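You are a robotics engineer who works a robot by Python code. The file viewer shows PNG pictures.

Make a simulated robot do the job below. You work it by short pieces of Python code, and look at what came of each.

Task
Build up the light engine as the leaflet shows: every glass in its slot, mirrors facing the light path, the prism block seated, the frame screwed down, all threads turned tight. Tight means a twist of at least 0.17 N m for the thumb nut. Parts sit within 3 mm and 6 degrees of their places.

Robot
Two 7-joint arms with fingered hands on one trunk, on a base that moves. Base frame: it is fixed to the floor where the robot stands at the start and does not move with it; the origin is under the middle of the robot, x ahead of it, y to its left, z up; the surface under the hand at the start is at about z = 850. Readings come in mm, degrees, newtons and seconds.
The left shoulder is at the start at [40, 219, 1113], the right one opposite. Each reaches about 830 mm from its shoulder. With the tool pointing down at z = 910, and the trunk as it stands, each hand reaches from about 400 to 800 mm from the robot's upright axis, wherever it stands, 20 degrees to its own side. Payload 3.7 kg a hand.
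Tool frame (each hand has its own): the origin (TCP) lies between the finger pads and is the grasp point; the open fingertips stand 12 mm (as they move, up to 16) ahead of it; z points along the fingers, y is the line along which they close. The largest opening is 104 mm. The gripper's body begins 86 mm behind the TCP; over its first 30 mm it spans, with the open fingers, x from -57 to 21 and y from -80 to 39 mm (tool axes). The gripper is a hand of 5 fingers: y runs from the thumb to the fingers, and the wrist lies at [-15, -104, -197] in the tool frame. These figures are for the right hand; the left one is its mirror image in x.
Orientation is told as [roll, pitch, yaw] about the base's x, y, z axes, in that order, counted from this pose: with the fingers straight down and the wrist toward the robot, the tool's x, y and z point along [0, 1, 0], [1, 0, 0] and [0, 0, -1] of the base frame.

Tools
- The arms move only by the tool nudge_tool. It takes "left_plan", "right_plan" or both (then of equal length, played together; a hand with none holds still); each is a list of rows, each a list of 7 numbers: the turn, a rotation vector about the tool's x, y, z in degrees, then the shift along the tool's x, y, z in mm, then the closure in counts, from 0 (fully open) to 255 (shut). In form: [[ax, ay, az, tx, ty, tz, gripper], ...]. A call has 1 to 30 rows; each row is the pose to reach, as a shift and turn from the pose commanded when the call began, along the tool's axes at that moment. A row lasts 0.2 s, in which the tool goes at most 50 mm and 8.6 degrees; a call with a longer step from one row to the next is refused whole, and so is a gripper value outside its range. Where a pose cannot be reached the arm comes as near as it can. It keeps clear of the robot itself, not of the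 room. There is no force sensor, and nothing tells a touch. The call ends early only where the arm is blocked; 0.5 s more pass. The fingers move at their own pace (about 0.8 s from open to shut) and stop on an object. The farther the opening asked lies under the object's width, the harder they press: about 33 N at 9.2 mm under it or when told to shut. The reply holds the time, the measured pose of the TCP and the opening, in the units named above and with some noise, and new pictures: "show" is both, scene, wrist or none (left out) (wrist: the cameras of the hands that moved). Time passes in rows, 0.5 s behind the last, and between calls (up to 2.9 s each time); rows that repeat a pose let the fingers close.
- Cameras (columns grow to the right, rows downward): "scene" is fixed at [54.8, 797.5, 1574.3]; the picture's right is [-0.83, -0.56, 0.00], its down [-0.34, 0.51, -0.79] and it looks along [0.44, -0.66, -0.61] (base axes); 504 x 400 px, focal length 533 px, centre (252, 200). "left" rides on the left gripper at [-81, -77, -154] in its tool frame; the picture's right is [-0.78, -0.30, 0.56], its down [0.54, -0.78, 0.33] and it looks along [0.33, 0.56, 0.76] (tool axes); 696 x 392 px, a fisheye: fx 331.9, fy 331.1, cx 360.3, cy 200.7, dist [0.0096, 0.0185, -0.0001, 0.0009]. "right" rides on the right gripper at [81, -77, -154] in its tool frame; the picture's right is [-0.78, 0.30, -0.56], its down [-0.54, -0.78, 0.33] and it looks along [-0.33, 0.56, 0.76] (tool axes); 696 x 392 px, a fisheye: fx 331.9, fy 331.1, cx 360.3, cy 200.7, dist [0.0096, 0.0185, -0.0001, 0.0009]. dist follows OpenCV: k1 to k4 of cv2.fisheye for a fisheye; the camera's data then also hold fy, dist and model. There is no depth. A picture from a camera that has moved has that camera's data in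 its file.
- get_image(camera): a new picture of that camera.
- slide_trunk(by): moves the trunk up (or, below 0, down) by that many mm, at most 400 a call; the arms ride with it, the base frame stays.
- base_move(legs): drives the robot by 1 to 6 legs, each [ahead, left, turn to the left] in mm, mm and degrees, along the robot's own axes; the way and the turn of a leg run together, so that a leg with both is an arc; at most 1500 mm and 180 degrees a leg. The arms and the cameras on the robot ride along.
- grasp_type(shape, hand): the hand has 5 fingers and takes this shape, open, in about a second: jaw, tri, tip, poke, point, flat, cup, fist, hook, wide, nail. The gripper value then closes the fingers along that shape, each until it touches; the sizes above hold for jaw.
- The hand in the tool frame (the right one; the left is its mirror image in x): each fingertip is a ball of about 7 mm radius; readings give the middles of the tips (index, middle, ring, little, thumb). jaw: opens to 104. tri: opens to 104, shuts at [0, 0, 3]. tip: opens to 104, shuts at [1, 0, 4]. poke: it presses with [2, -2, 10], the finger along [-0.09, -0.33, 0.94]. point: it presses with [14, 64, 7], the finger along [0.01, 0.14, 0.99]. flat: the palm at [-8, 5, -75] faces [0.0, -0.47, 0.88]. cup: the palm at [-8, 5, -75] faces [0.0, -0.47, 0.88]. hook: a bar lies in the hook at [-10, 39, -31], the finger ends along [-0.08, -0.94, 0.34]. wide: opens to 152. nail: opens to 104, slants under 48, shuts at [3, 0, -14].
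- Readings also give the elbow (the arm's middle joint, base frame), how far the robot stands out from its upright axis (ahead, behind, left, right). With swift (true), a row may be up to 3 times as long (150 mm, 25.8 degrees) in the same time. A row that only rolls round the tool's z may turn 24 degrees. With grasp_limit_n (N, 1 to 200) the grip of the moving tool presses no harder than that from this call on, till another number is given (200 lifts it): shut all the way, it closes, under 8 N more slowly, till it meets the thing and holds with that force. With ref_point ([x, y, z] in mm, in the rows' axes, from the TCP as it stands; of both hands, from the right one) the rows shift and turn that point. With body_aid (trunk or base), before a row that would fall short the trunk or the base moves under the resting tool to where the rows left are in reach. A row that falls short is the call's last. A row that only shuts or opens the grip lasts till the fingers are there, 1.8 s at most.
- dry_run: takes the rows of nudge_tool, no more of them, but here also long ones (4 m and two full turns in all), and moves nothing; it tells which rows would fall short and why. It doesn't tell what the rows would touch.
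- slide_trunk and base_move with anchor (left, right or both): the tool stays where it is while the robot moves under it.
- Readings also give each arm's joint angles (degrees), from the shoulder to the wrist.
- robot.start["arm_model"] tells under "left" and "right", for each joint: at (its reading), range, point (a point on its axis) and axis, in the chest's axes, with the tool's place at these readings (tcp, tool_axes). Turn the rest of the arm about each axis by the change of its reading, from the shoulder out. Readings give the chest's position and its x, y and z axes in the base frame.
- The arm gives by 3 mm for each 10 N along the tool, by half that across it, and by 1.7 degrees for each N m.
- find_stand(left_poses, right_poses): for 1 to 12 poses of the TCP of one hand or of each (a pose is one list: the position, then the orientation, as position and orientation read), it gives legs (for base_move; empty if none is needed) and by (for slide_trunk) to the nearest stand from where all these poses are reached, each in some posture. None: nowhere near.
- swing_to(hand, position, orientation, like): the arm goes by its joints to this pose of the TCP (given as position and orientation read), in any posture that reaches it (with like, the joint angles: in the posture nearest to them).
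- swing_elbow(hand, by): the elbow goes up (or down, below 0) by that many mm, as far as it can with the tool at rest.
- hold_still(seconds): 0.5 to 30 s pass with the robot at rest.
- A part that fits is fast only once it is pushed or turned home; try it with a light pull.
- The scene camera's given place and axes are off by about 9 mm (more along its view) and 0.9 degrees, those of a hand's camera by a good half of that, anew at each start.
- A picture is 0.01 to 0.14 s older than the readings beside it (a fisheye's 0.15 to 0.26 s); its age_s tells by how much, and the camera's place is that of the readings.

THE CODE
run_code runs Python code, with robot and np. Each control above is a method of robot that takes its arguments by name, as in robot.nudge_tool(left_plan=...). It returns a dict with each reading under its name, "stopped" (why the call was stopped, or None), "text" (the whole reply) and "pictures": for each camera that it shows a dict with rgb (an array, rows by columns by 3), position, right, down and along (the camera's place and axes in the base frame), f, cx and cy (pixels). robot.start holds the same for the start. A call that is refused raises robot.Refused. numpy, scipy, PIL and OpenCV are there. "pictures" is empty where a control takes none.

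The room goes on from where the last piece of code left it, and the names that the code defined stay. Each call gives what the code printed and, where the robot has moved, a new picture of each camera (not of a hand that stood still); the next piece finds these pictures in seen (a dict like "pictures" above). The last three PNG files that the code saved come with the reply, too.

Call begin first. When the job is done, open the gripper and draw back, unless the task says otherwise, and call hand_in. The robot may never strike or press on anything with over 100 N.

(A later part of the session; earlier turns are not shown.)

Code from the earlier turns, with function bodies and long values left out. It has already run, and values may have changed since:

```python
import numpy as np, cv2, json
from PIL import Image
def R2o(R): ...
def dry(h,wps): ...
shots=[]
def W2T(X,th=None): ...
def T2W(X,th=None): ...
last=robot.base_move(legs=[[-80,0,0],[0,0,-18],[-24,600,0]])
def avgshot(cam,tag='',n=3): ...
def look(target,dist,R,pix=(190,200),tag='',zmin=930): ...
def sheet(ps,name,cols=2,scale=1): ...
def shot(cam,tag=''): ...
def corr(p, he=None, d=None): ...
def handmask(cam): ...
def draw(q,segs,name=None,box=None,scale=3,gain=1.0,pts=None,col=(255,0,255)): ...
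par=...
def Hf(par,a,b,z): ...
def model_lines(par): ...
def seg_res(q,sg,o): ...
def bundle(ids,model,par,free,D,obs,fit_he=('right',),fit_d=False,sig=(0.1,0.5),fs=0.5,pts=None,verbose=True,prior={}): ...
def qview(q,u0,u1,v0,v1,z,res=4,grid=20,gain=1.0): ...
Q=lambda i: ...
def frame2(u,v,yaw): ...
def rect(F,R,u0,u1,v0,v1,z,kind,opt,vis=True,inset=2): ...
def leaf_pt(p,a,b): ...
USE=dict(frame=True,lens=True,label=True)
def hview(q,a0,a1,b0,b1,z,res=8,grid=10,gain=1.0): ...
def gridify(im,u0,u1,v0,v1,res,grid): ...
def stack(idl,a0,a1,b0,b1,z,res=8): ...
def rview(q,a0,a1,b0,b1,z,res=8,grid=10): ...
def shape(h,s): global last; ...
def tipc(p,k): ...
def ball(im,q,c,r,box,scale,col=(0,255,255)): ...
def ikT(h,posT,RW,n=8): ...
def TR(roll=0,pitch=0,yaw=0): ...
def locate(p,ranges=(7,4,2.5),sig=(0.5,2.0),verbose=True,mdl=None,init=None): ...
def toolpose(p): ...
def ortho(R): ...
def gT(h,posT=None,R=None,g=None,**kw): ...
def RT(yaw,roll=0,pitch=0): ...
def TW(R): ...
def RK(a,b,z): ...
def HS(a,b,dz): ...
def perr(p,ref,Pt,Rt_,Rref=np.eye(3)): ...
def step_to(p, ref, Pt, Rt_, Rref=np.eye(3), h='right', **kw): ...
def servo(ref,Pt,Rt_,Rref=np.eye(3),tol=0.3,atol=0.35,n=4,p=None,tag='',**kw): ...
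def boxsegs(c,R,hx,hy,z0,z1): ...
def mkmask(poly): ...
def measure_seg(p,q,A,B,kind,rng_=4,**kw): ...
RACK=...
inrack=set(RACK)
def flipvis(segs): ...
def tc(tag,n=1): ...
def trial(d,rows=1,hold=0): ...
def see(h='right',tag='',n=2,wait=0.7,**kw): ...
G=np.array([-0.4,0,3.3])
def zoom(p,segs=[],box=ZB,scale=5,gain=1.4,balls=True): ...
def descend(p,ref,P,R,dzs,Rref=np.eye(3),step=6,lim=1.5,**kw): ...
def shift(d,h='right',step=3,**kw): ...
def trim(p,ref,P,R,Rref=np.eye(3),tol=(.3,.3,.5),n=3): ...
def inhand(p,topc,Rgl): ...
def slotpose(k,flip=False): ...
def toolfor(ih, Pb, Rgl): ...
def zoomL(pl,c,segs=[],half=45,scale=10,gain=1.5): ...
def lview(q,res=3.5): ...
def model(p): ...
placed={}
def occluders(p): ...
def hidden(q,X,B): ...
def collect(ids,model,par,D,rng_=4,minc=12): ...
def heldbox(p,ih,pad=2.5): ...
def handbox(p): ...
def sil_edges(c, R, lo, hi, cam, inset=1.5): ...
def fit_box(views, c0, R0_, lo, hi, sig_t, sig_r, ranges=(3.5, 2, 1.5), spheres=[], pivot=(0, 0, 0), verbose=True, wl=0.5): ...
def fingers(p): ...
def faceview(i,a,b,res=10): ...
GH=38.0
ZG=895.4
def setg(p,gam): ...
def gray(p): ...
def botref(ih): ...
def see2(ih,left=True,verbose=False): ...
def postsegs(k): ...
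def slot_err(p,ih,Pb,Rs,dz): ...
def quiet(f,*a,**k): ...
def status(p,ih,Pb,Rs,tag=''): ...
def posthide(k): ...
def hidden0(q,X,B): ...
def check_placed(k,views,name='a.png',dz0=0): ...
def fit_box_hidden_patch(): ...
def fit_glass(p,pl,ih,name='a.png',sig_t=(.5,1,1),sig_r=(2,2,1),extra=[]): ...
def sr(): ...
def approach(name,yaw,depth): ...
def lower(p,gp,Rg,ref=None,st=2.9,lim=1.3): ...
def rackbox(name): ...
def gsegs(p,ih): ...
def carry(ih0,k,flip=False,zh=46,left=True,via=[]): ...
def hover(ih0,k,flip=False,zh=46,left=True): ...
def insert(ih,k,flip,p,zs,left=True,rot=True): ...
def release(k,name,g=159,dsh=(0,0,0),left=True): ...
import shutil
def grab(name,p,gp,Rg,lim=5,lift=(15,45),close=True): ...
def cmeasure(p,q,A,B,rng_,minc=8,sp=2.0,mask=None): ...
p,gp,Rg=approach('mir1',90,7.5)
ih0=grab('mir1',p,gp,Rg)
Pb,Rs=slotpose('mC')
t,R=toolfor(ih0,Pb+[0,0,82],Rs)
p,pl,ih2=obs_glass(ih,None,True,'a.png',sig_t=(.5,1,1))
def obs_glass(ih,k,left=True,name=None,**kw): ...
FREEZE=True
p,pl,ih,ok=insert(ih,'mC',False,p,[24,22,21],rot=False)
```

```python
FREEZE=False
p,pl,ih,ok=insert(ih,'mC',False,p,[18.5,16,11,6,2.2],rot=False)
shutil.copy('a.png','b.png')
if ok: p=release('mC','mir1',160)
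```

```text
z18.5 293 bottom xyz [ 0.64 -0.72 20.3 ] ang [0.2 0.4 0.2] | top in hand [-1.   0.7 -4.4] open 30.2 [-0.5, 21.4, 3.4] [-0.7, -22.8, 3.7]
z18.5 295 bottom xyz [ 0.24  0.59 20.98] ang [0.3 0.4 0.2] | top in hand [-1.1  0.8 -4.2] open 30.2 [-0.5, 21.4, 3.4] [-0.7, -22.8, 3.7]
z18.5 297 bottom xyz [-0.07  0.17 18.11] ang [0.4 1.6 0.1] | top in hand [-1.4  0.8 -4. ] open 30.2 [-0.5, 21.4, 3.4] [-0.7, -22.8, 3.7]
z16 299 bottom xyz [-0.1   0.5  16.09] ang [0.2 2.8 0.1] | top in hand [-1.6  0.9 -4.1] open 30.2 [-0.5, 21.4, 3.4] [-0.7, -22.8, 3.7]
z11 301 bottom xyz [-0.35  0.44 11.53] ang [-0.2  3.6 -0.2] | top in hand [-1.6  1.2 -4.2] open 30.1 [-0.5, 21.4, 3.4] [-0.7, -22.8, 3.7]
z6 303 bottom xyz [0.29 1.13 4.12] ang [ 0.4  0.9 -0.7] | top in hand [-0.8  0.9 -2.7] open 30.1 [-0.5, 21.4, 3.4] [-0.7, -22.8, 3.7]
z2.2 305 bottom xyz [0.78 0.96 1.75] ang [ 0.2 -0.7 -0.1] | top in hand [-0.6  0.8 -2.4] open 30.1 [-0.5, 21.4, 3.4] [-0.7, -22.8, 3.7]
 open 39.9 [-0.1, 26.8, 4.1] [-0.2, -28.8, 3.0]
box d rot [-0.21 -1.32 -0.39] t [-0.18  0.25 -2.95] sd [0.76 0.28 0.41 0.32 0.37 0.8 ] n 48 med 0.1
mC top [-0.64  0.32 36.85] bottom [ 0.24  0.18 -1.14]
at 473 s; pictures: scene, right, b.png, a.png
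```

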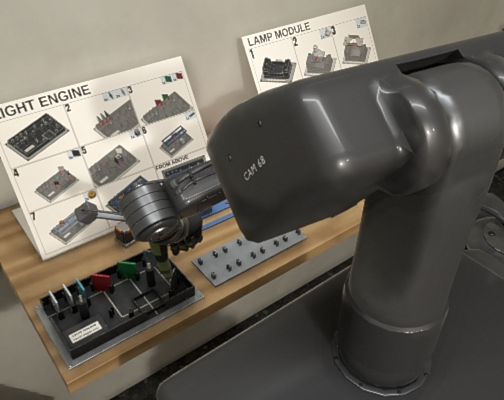

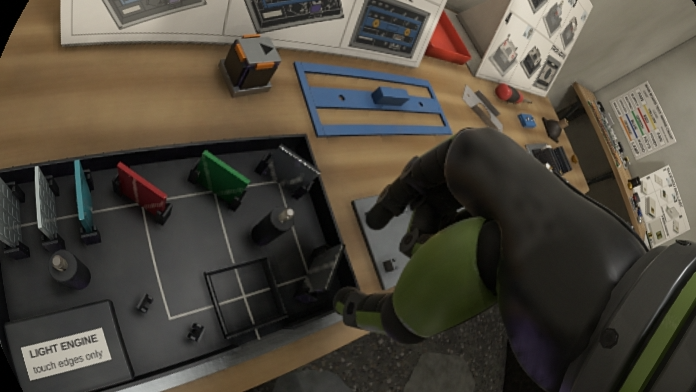

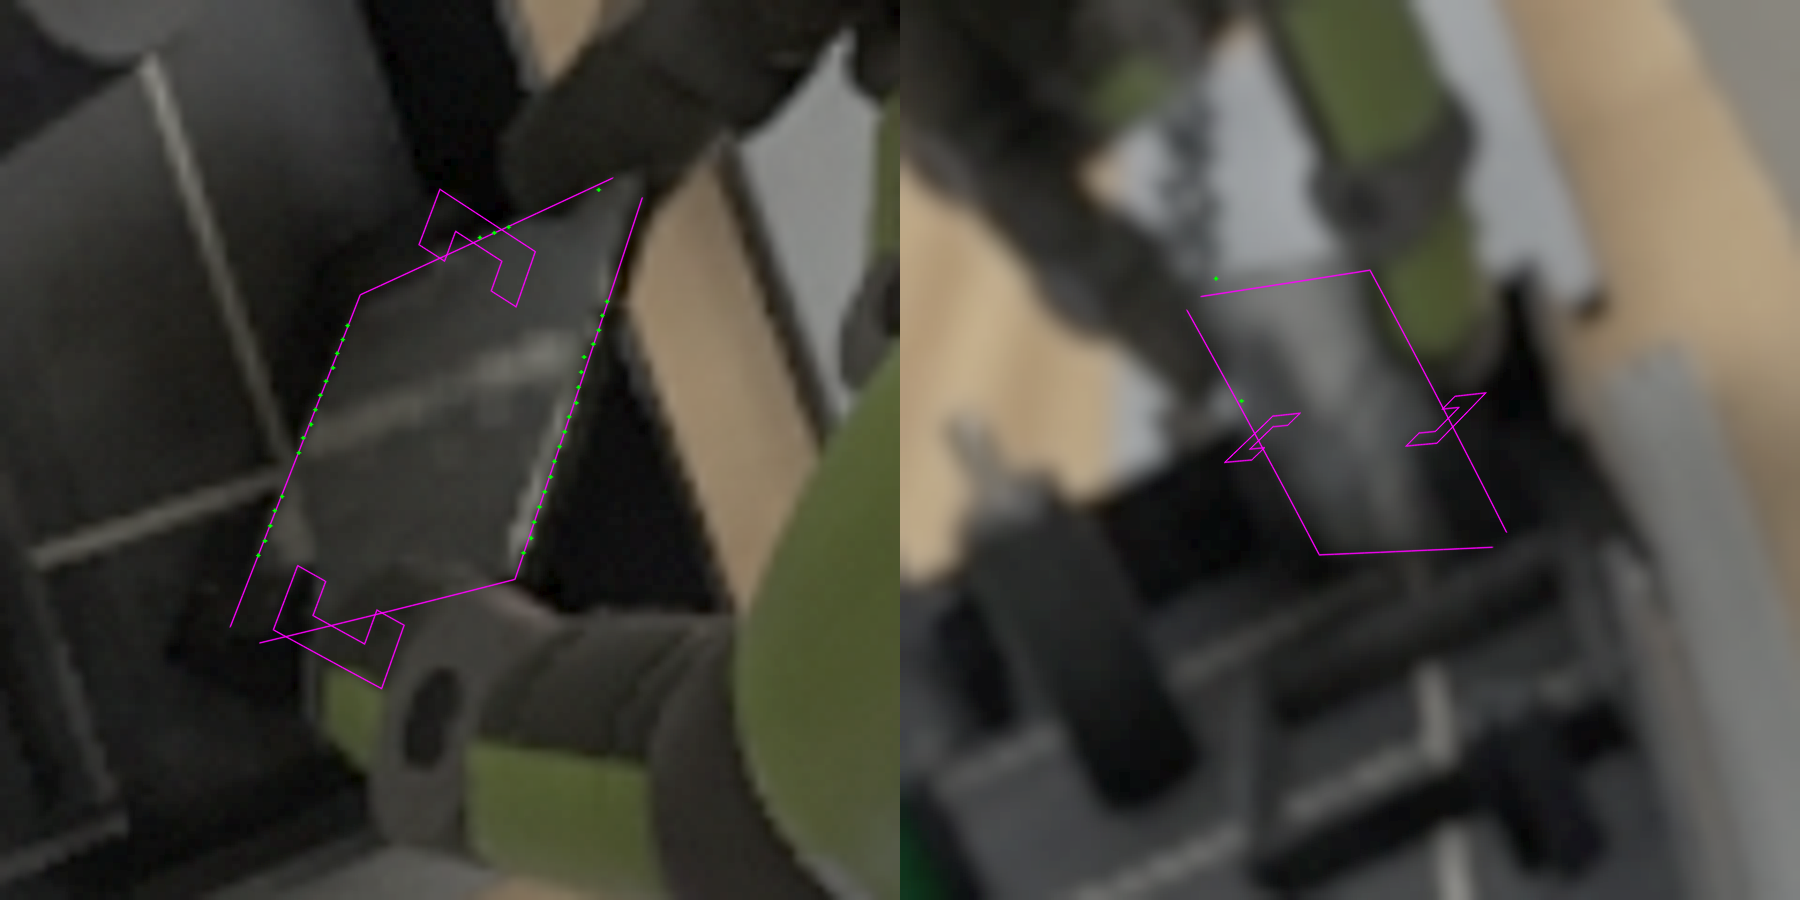

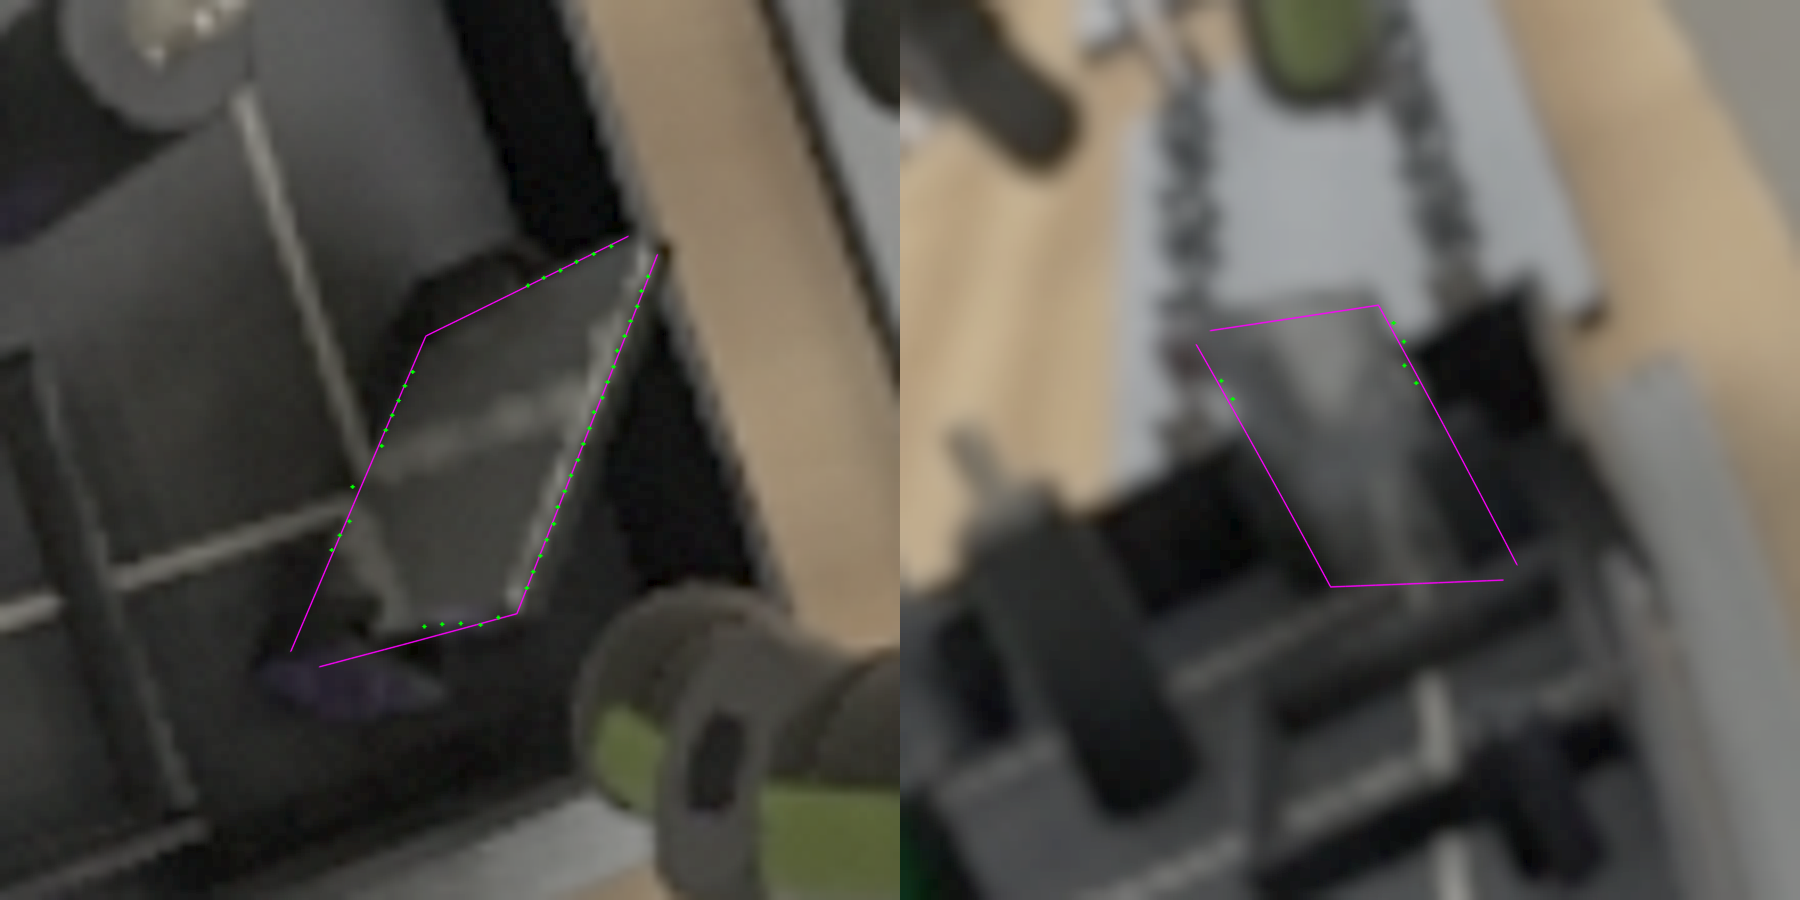

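```python
import inspect
shift([0,0,35],step=12)
print(RACK, inrack, placed, par, USE)
a,b=RACK['mir3']; gp=RK(a,b,ZG-7.5); Rg=RT(-90+par['ryaw'])
print(dry('right',[(T2W(gp+[0,0,85]),TW(Rg)),(T2W(gp),TW(Rg))]))
print(last['right_joint angles'])
```

```text
{'mir1': (-23, 87), 'arr1': (-23, 29), 'green': (-23, -29), 'teal': (-23, -87), 'red': (23, 87), 'mir2': (23, 29), 'arr2': (23, -29), 'mir3': (23, -87)} {'mir3'} {'s1': 'arr1', 's2': 'arr2', 's3': 'teal', 'red': 'red', 'green': 'green', 'mA': 'mir2', 'mC': 'mir1'} {'hu': np.float64(401.33849009972784), 'hv': np.float64(537.7575082304054), 'hyaw': np.float64(0.03741396910225451), 'zf': np.float64(858.4901042226106), 'lu': 76.0, 'lv1': 52.0, 'lv2': -52.0, 'zl': np.float64(872.7009449241409), 'lab_u0': np.float64(-13.150239403166248), 'lab_u1': np.float64(5.1535221304386125), 'lab_v0': np.float64(92.64607929331639), 'lab_v1': np.float64(142.82982098436216), 'zt': np.float64(851.0386456559577), 'tu': np.float64(339.6065709983006), 'tv': np.float64(714.0330783205459), 'tyaw': np.float64(0.05684491069309956), 'zp': np.float64(854.8078602469275), 'pu0': np.float64(-41.73879865261562), 'pu1': 117.5, 'pv0': np.float64(-89.78537260203282), 'pv1': np.float64(165.44267086378815), 'zw': np.float64(878.6246763023762), 'wu0': np.float64(-29.834632633046102), 'wu1': np.float64(103.38304405794845), 'wv0': np.float64(-77.54589300177237), 'wv1': 158.0, 'ru': np.float64(409.4464714643895), 'rv': np.float64(305.40350836973494), 'ryaw': np.float64(0.04917634211806048), 'zr': np.float64(855.6295944273205), 'rhu': np.float64(41.92271240163114), 'rhv': np.float64(114.02497462320599), 'fu': np.float64(559.32685444845), 'fv': np.float64(322.9806503014506), 'fyaw': np.float64(-0.8797283334138308), 'zfr': np.float64(854.4881448511936), 'fhu': np.float64(43.75872157620741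), 'fhv': np.float64(107.80250171101592), 'fiu': np.float64(32.42716788056957), 'fbu': np.float64(11.857236824699084), 'zg': np.float64(896.3270643736882), 'gu': np.float64(23.058425833445327), 'gv': 60.0, 'gv0': 0.0, 'gu0': 0.0, 'Lu': np.float64(621.1603699431513), 'Lv': np.float64(643.8480694873913), 'Lz': 853.0, 'Lyaw': np.float64(-0.24360416735785392), 'Ltilt': np.float64(30.01806159298818), 'La1': np.float64(5.344409953639516), 'La2': np.float64(138.91196895434288), 'La3': np.float64(273.2396514055043), 'La4': np.float64(407.1381358163076), 'Lb1': np.float64(10.686610463411359), 'Lb2': np.float64(97.65953087344647), 'Lb3': np.float64(185.6883962903042), 'Lb4': np.float64(272.94103673261856), 'Lw': 420.0, 'tth': 25.0, 'wv0b': np.float64(-77.92626072143443), 'rhub': np.float64(41.69066512075115), 'rhvb': np.float64(114.0151894083161), 'pu0b': np.float64(-41.70935279157874), 'tub': np.float64(-0.5234455815317951), 'La0': -5.0, 'La5': 418.0, 'Lb0': -2.0, 'Lb5': 305.0, 'tvb': np.float64(1.064354243336702), 'tub2': 535.0, 'wv1b': np.float64(153.58696073906887), 'pu1t': np.float64(117.49014425136701)} {'frame': True, 'lens': True, 'label': True}
every row is in reach
right fingertips at the last pose, as now bent (base frame): [[471.0, 44.0, 884.0], [472.0, 76.0, 935.0], [458.0, 84.0, 943.0], [448.0, 88.0, 950.0], [489.0, 96.0, 885.0]]
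[92.3, 18.6, -99.0, 98.6, 60.1, -103.9, 123.0]
at 474 s; pictures: scene, right
```

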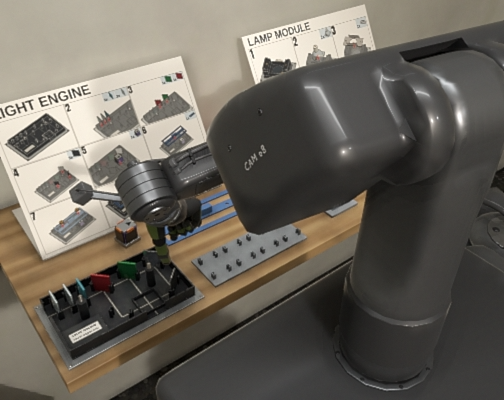

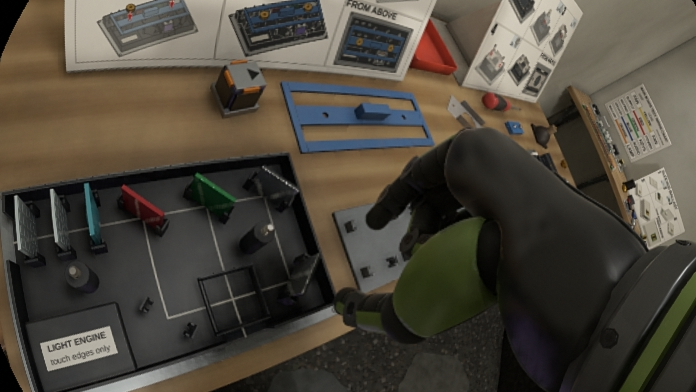

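```python
p,gp,Rg=approach('mir3',-90,7.5)
Image.fromarray(zoom(p,rackbox('mir3'))).save('a.png')
```

```text
right t 476.7 pos [479.8  67.  972.4] ori [-0.1, 0.0, -108.7] open 39.9 err [ 0.2 -2.2 -0.5] [ 0.   0.1 -0.2]
[93.6, 43.2, -101.1, 84.1, 65.4, -106.1, 129.5]
 hover [ 0.21  1.2  -0.95] [-0.09 -0.11  0.18] 39.9 [-0.1, 26.8, 4.1] [-0.2, -28.8, 3.0]
at 481 s; pictures: scene, right, a.png
```

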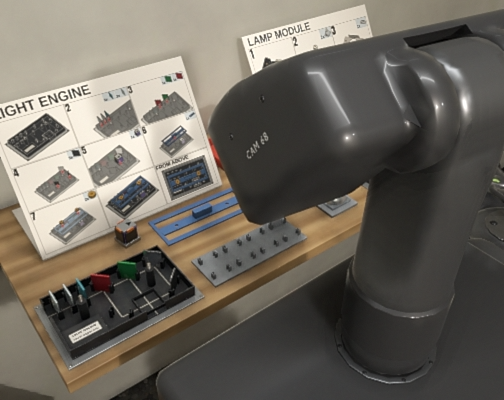

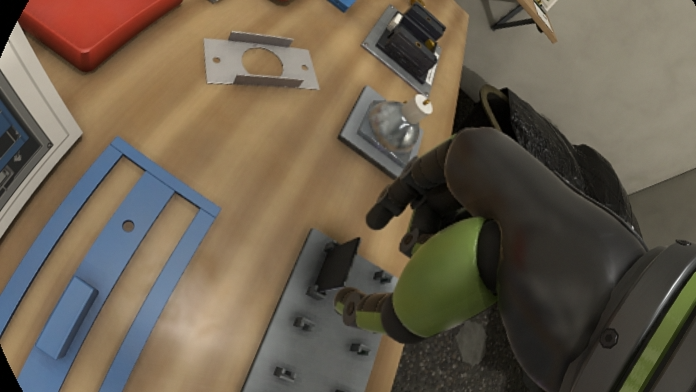

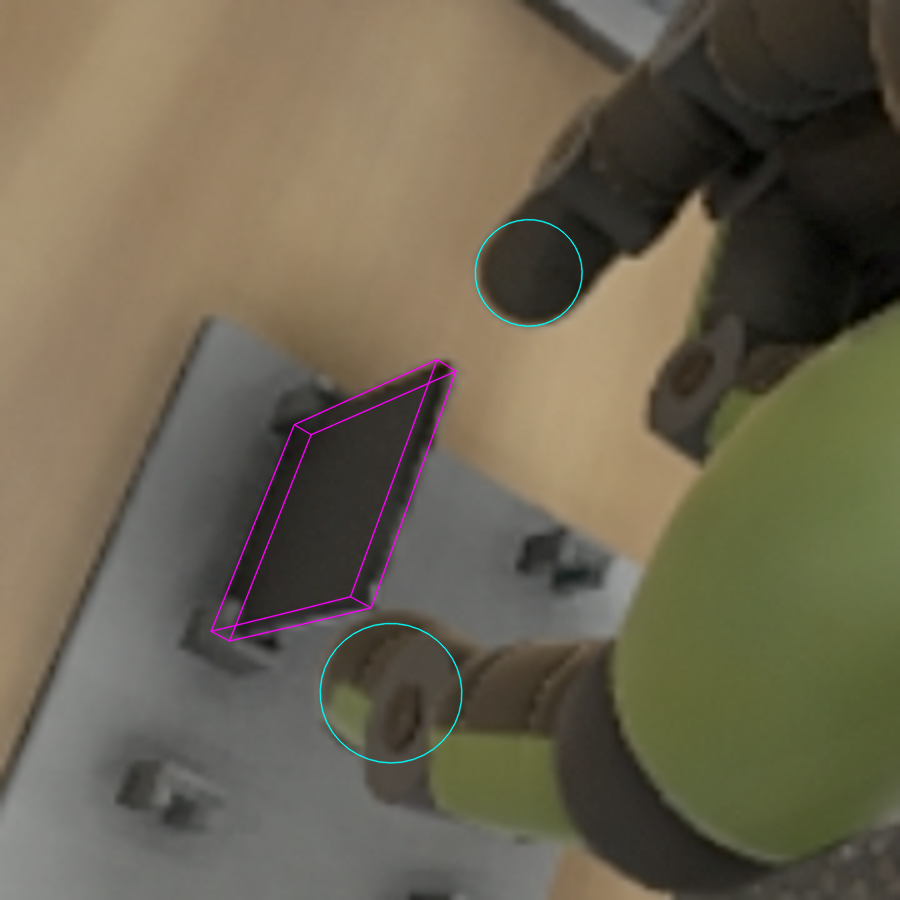

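```python
p=lower(p,gp,Rg)
e,an=perr(p,G,gp,Rg); print(e,an)
if np.abs(e).max()<0.9:
    ih0=grab('mir3',p,gp,Rg)
    Pb,Rs=slotpose('mB',True); print(-Rs[:,0])
    if ih0: 
        t,R=toolfor(ih0,Pb+[0,0,82],Rs); print(t,R2o(R))
```

```text
lower 311 [-0.3   0.35 17.29] [-0.11 -0.14  0.18]
 lower 312 [-0.2  -0.06 11.4 ] [-0.1  -0.13  0.18]
 lower 313 [ 0.11 -0.6   5.17] [-0.11 -0.15  0.18]
 lower 314 [ 0.4 -0.1 -0.5] [-0.09 -0.17  0.16]
[ 0.39961123 -0.09792505 -0.50330902] [-0.09465729 -0.17439803  0.15811912]
 closed 30.7 [0.4, 21.8, 3.7] [0.1, -23.0, 2.7] top in hand [-0.8   0.   -4.56]
[ 0.70756837 -0.70664489 -0.        ]
[400.72935843 590.33778776 973.93346076] [ 0.17571285 -0.11170231 45.20521233]
at 495 s; pictures: scene, right, c.png
```

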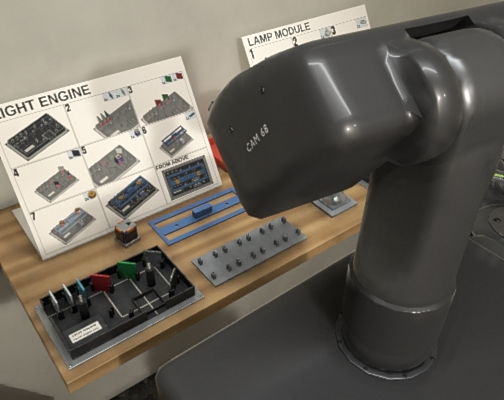

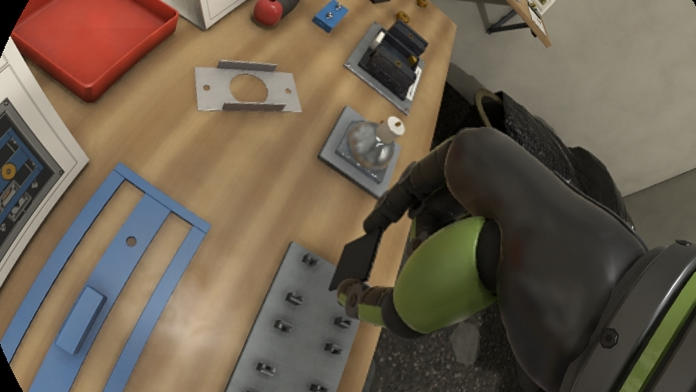

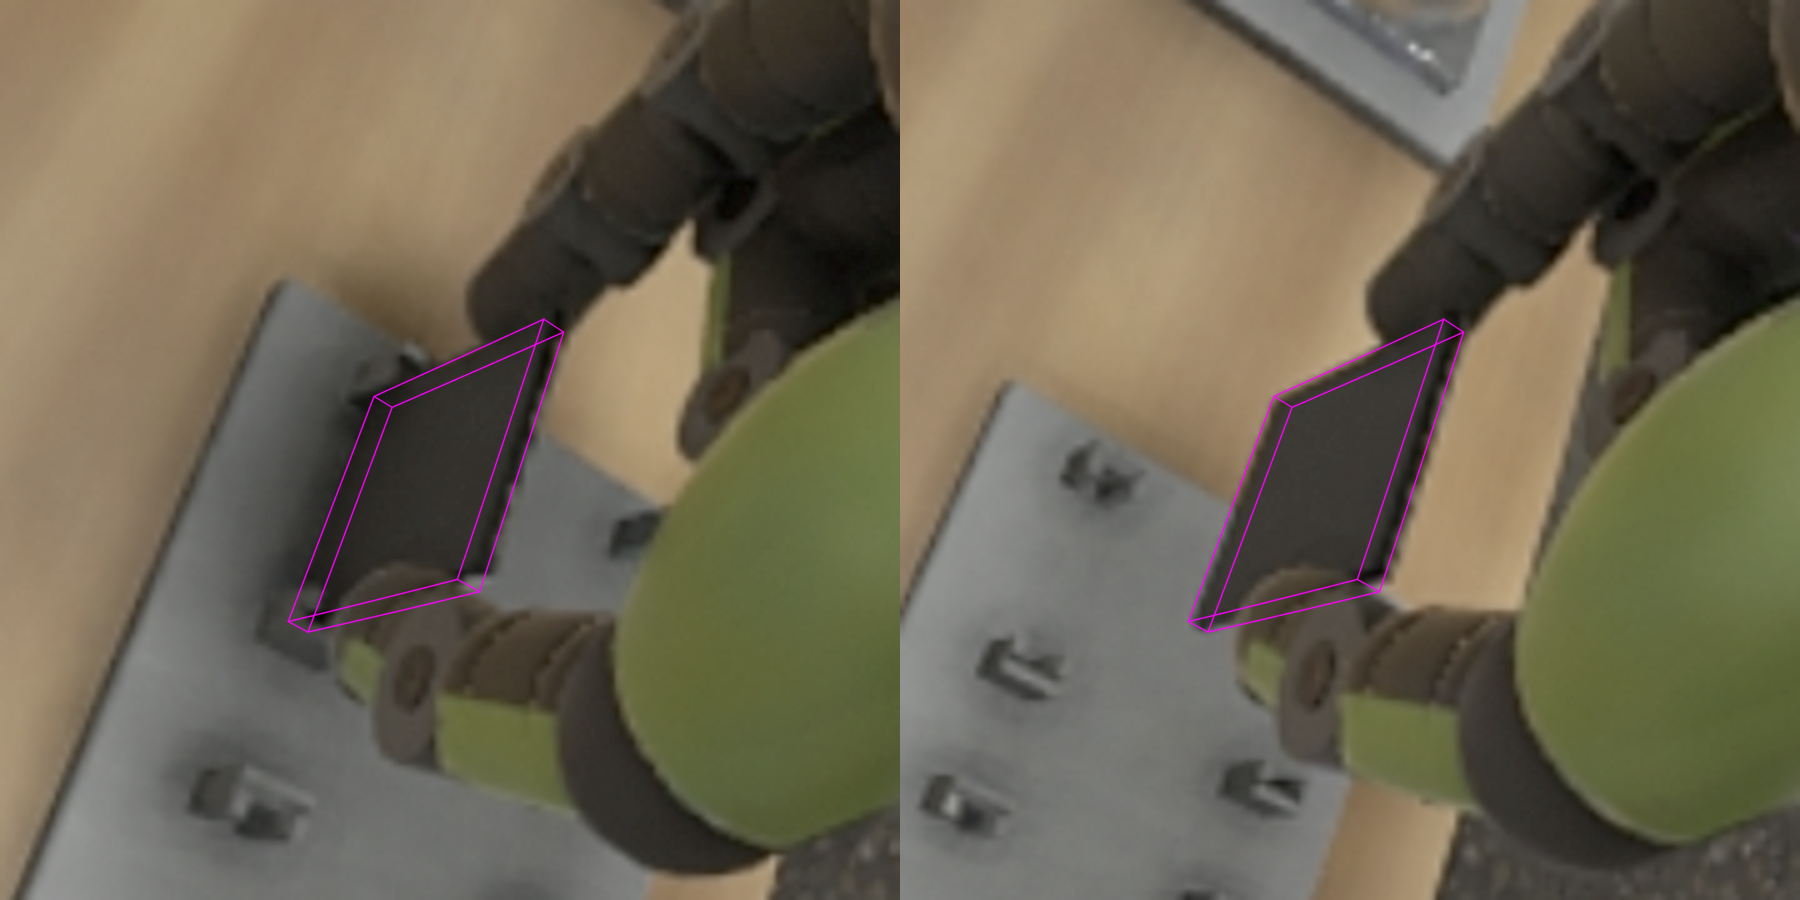

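```python
p=shots[-1] if shots[-1]['cam']=='right' else None
ih1=fit_glass(p,None,ih0,'c.png',sig_t=(.5,.5,.5),sig_r=(1,1,1))
print(ih0[0],ih0[0]+ih0[1]@[0,0,-GH])
p,pl,ih=carry(ih1,'mB',True)
```

```text
box d rot [ 0.58 -0.3   0.33] t [-0.41 -0.23  0.38] sd [0.66 0.19 0.43 0.23 0.36 0.41] n 57 med 0.1
in hand top [-1.24  0.3  -4.94] bottom [-1.16 -0.16 33.06]
[-8.03041962e-01  2.34051819e-03 -4.55913174e+00] [-0.91957873 -0.07174321 33.44061735]
tool [400.3 590.5 973.5] [-0.1 -0.7 44.9]
right t 501.3 pos [568.1 433.2 971.9] ori [-0.1, -1.0, 26.3] open 28.7 err [ 0.5  1.1 -1.6] [ 0.2 -0.3  0. ]
[92.8, 25.0, -101.0, 98.7, 67.0, -48.2, 40.4]
high 318 bottom xyz [ 0.68  0.82 48.13] ang [ 1.2 -0.9 -0.7] | top in hand [-1.   0.7 -6. ] open 30.7 [0.4, 21.8, 3.7] [0.3, -22.9, 2.4]
low 320 bottom xyz [-1.3  -0.67 25.62] ang [-1.7  1.4 -1.2] | top in hand [-0.2  0.4 -6.2] open 30.7 [0.4, 21.8, 3.7] [0.3, -22.9, 2.4]
at 506 s; pictures: scene, right, c.png, b.png, a.png
```

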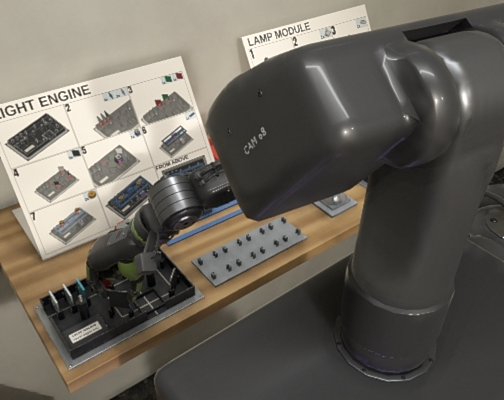

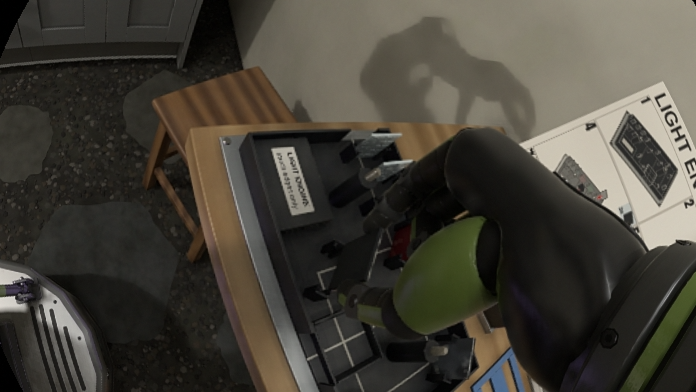

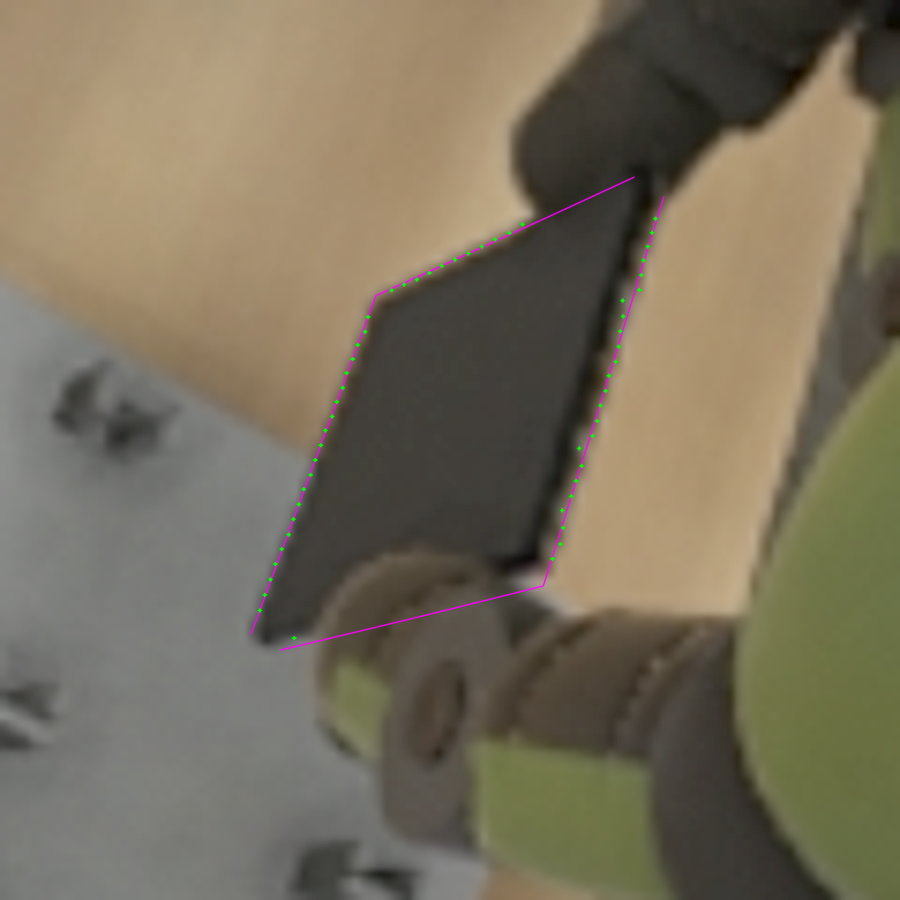

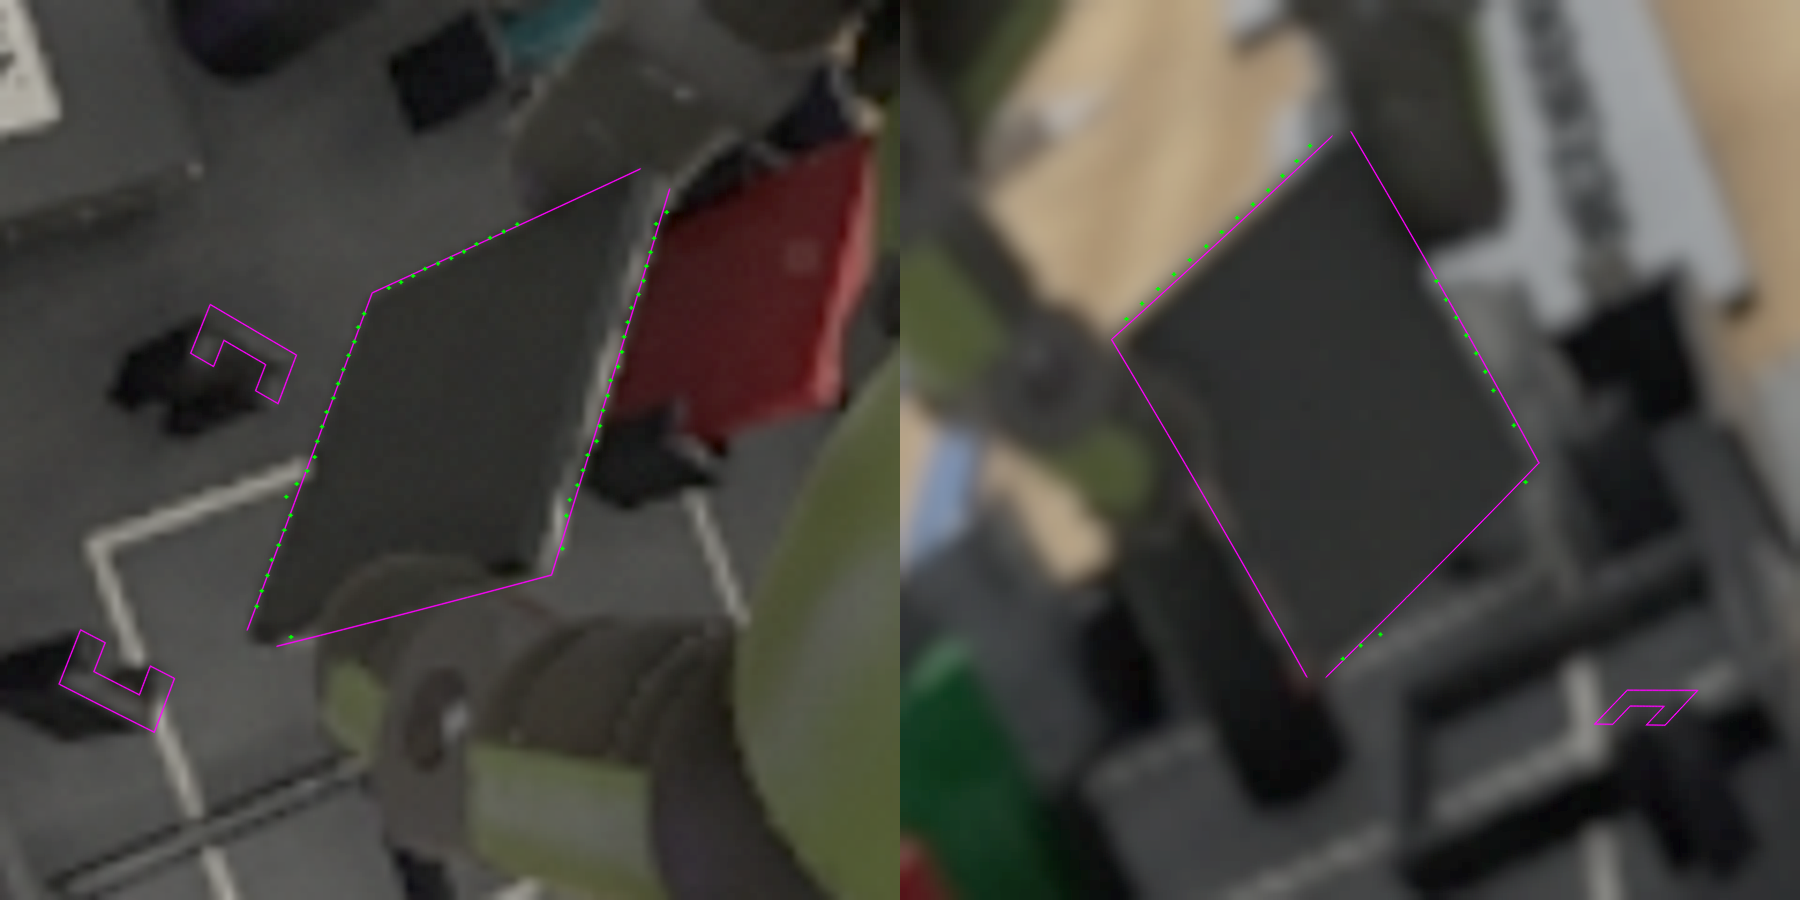

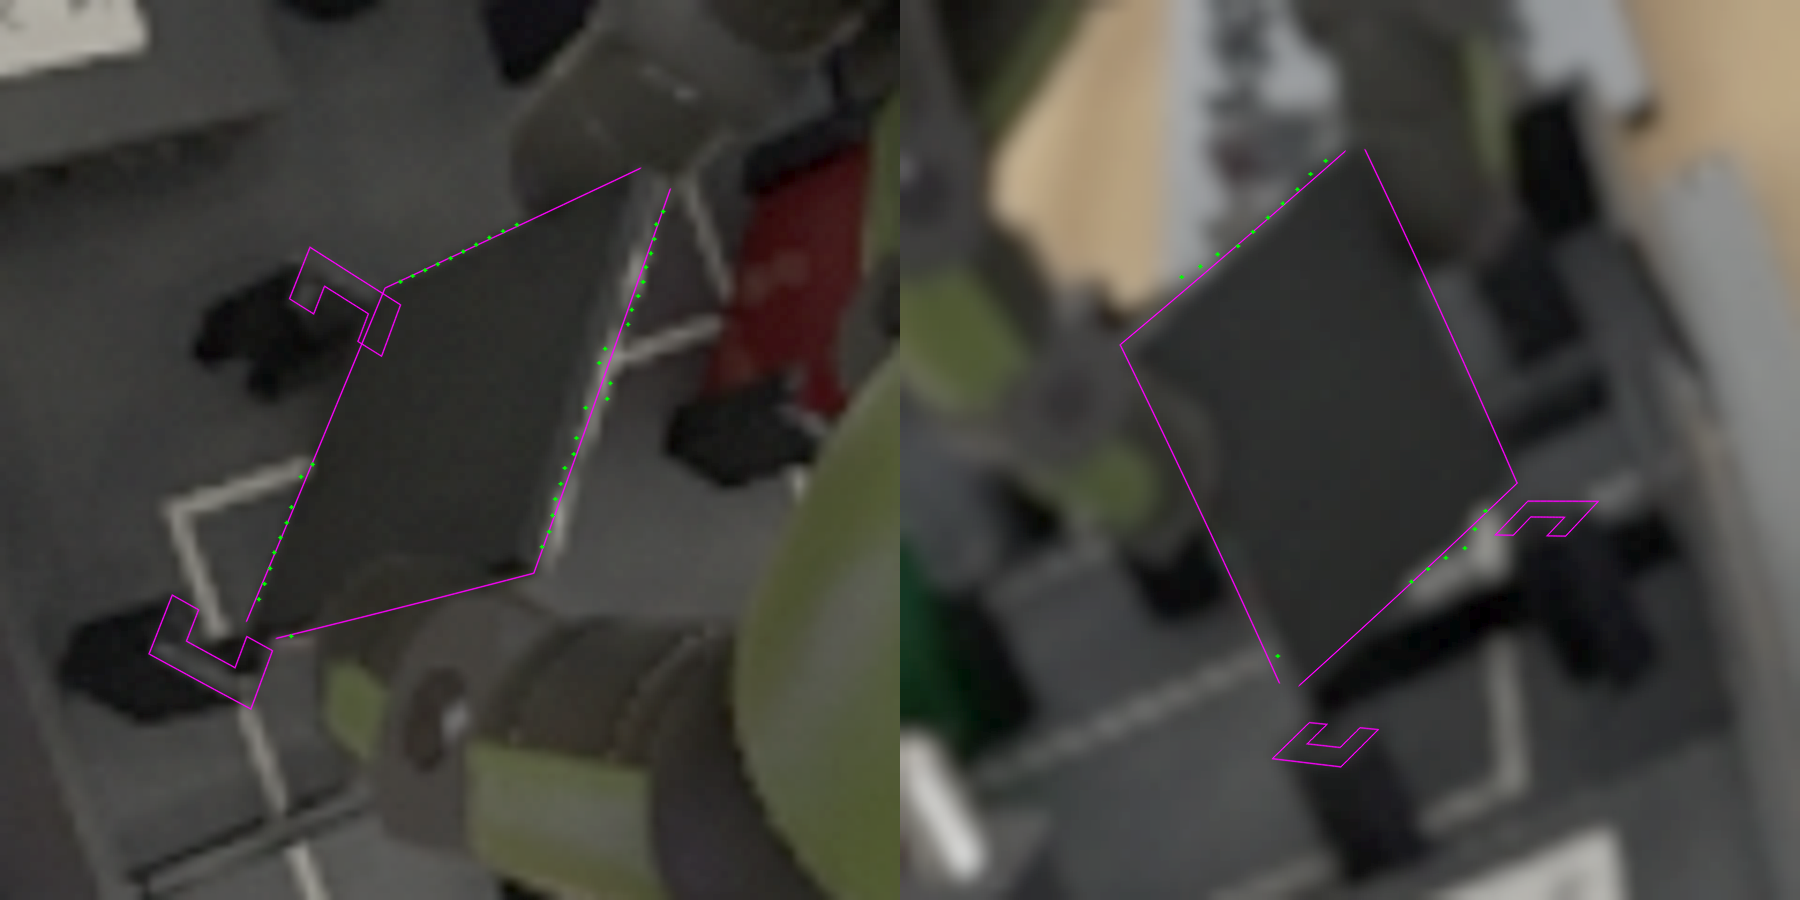

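```python
FREEZE=True; ih=ih1; Pb,Rs=slotpose('mB',True)
status(p,ih,Pb,Rs,'ih1'); status(p,ih0,Pb,Rs,'ih0')
step_to(p,botref(ih),Pb+[0,0,25],Rs,ih[1],step=4)
p,pl,ih=obs_glass(ih,'mB',True,'a.png'); status(p,ih,Pb,Rs,'low')
p,pl,ih,ok=insert(ih,'mB',True,p,[23,21])
```

```text
ih1 320 bottom xyz [-1.96 -0.34 24.4 ] ang [-1.3  0.8  0.9] | top in hand [-1.2  0.3 -4.9] open 30.7 [0.4, 21.8, 3.7] [0.3, -22.9, 2.4]
ih0 320 bottom xyz [-1.72 -0.44 24.02] ang [-1.8  1.   0.6] | top in hand [-0.8  0.  -4.6] open 30.7 [0.4, 21.8, 3.7] [0.3, -22.9, 2.4]
low 322 bottom xyz [-0.78 -0.64 25.32] ang [-0.1  0.4 -0. ] | top in hand [-1.2  0.3 -4.9] open 30.7 [0.4, 21.8, 3.7] [0.3, -22.9, 2.4]
z23 324 bottom xyz [ 0.54 -0.51 22.96] ang [-0.1  0.4 -0.1] | top in hand [-1.2  0.3 -4.9] open 30.7 [0.4, 21.8, 3.7] [0.3, -22.9, 2.4]
z21 326 bottom xyz [ 1.000e-01 -1.000e-02  2.078e+01] ang [-0.1  0.4 -0.1] | top in hand [-1.2  0.3 -4.9] open 30.7 [0.4, 21.8, 3.7] [0.3, -22.9, 2.4]
at 510 s; pictures: scene, right, a.png
```

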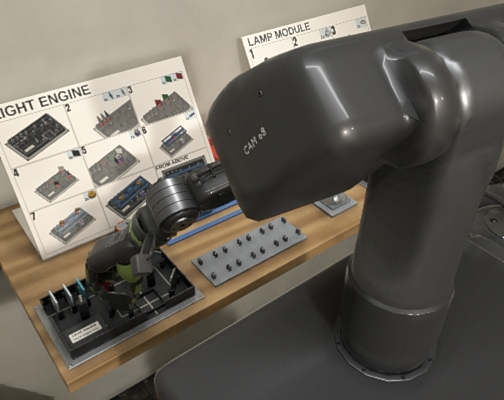

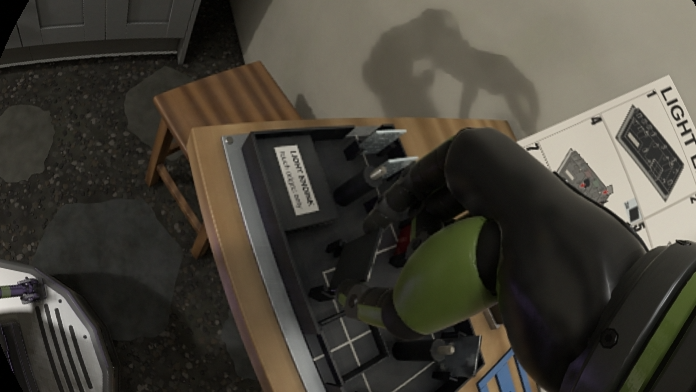

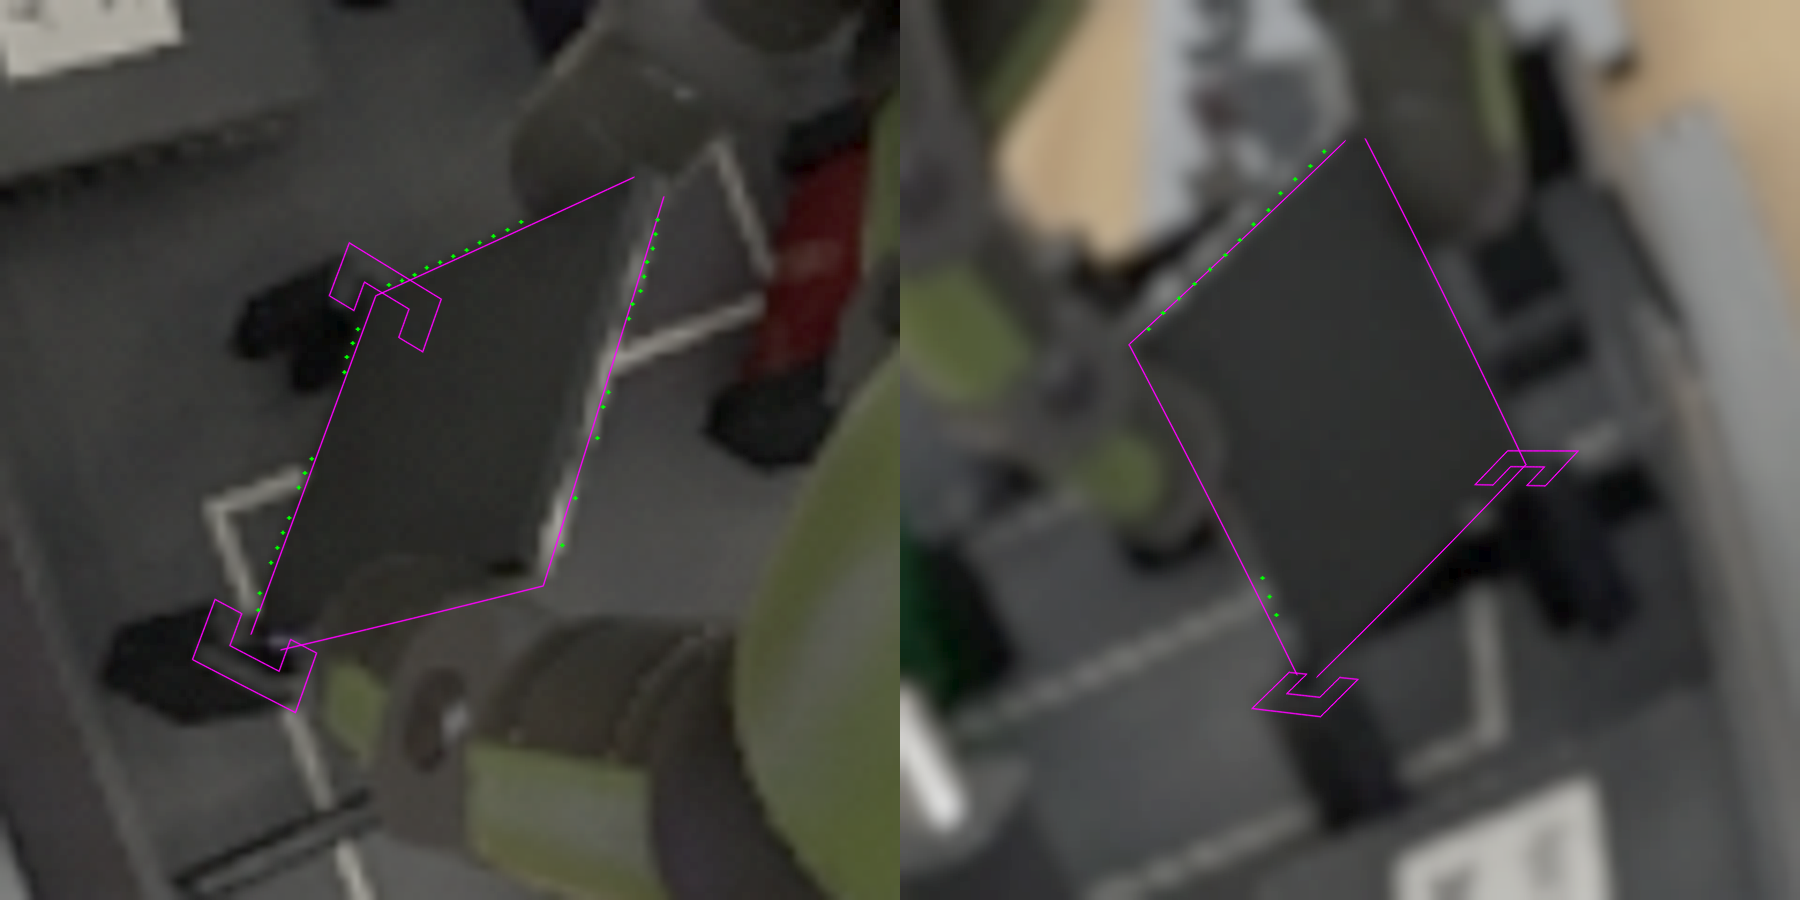

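```python
p,pl,ih,ok=insert(ih,'mB',True,p,[18.5,16]); print(ok)
```

```text
z18.5 328 bottom xyz [ 0.64  0.09 18.59] ang [-0.1  0.4 -0. ] | top in hand [-1.2  0.3 -4.9] open 30.7 [0.4, 21.8, 3.7] [0.3, -22.9, 2.4]
z16 330 bottom xyz [-0.06  0.28 15.91] ang [-0.1  0.4 -0.1] | top in hand [-1.2  0.3 -4.9] open 30.7 [0.4, 21.8, 3.7] [0.3, -22.9, 2.4]
True
at 512 s; pictures: scene, right, a.png
```

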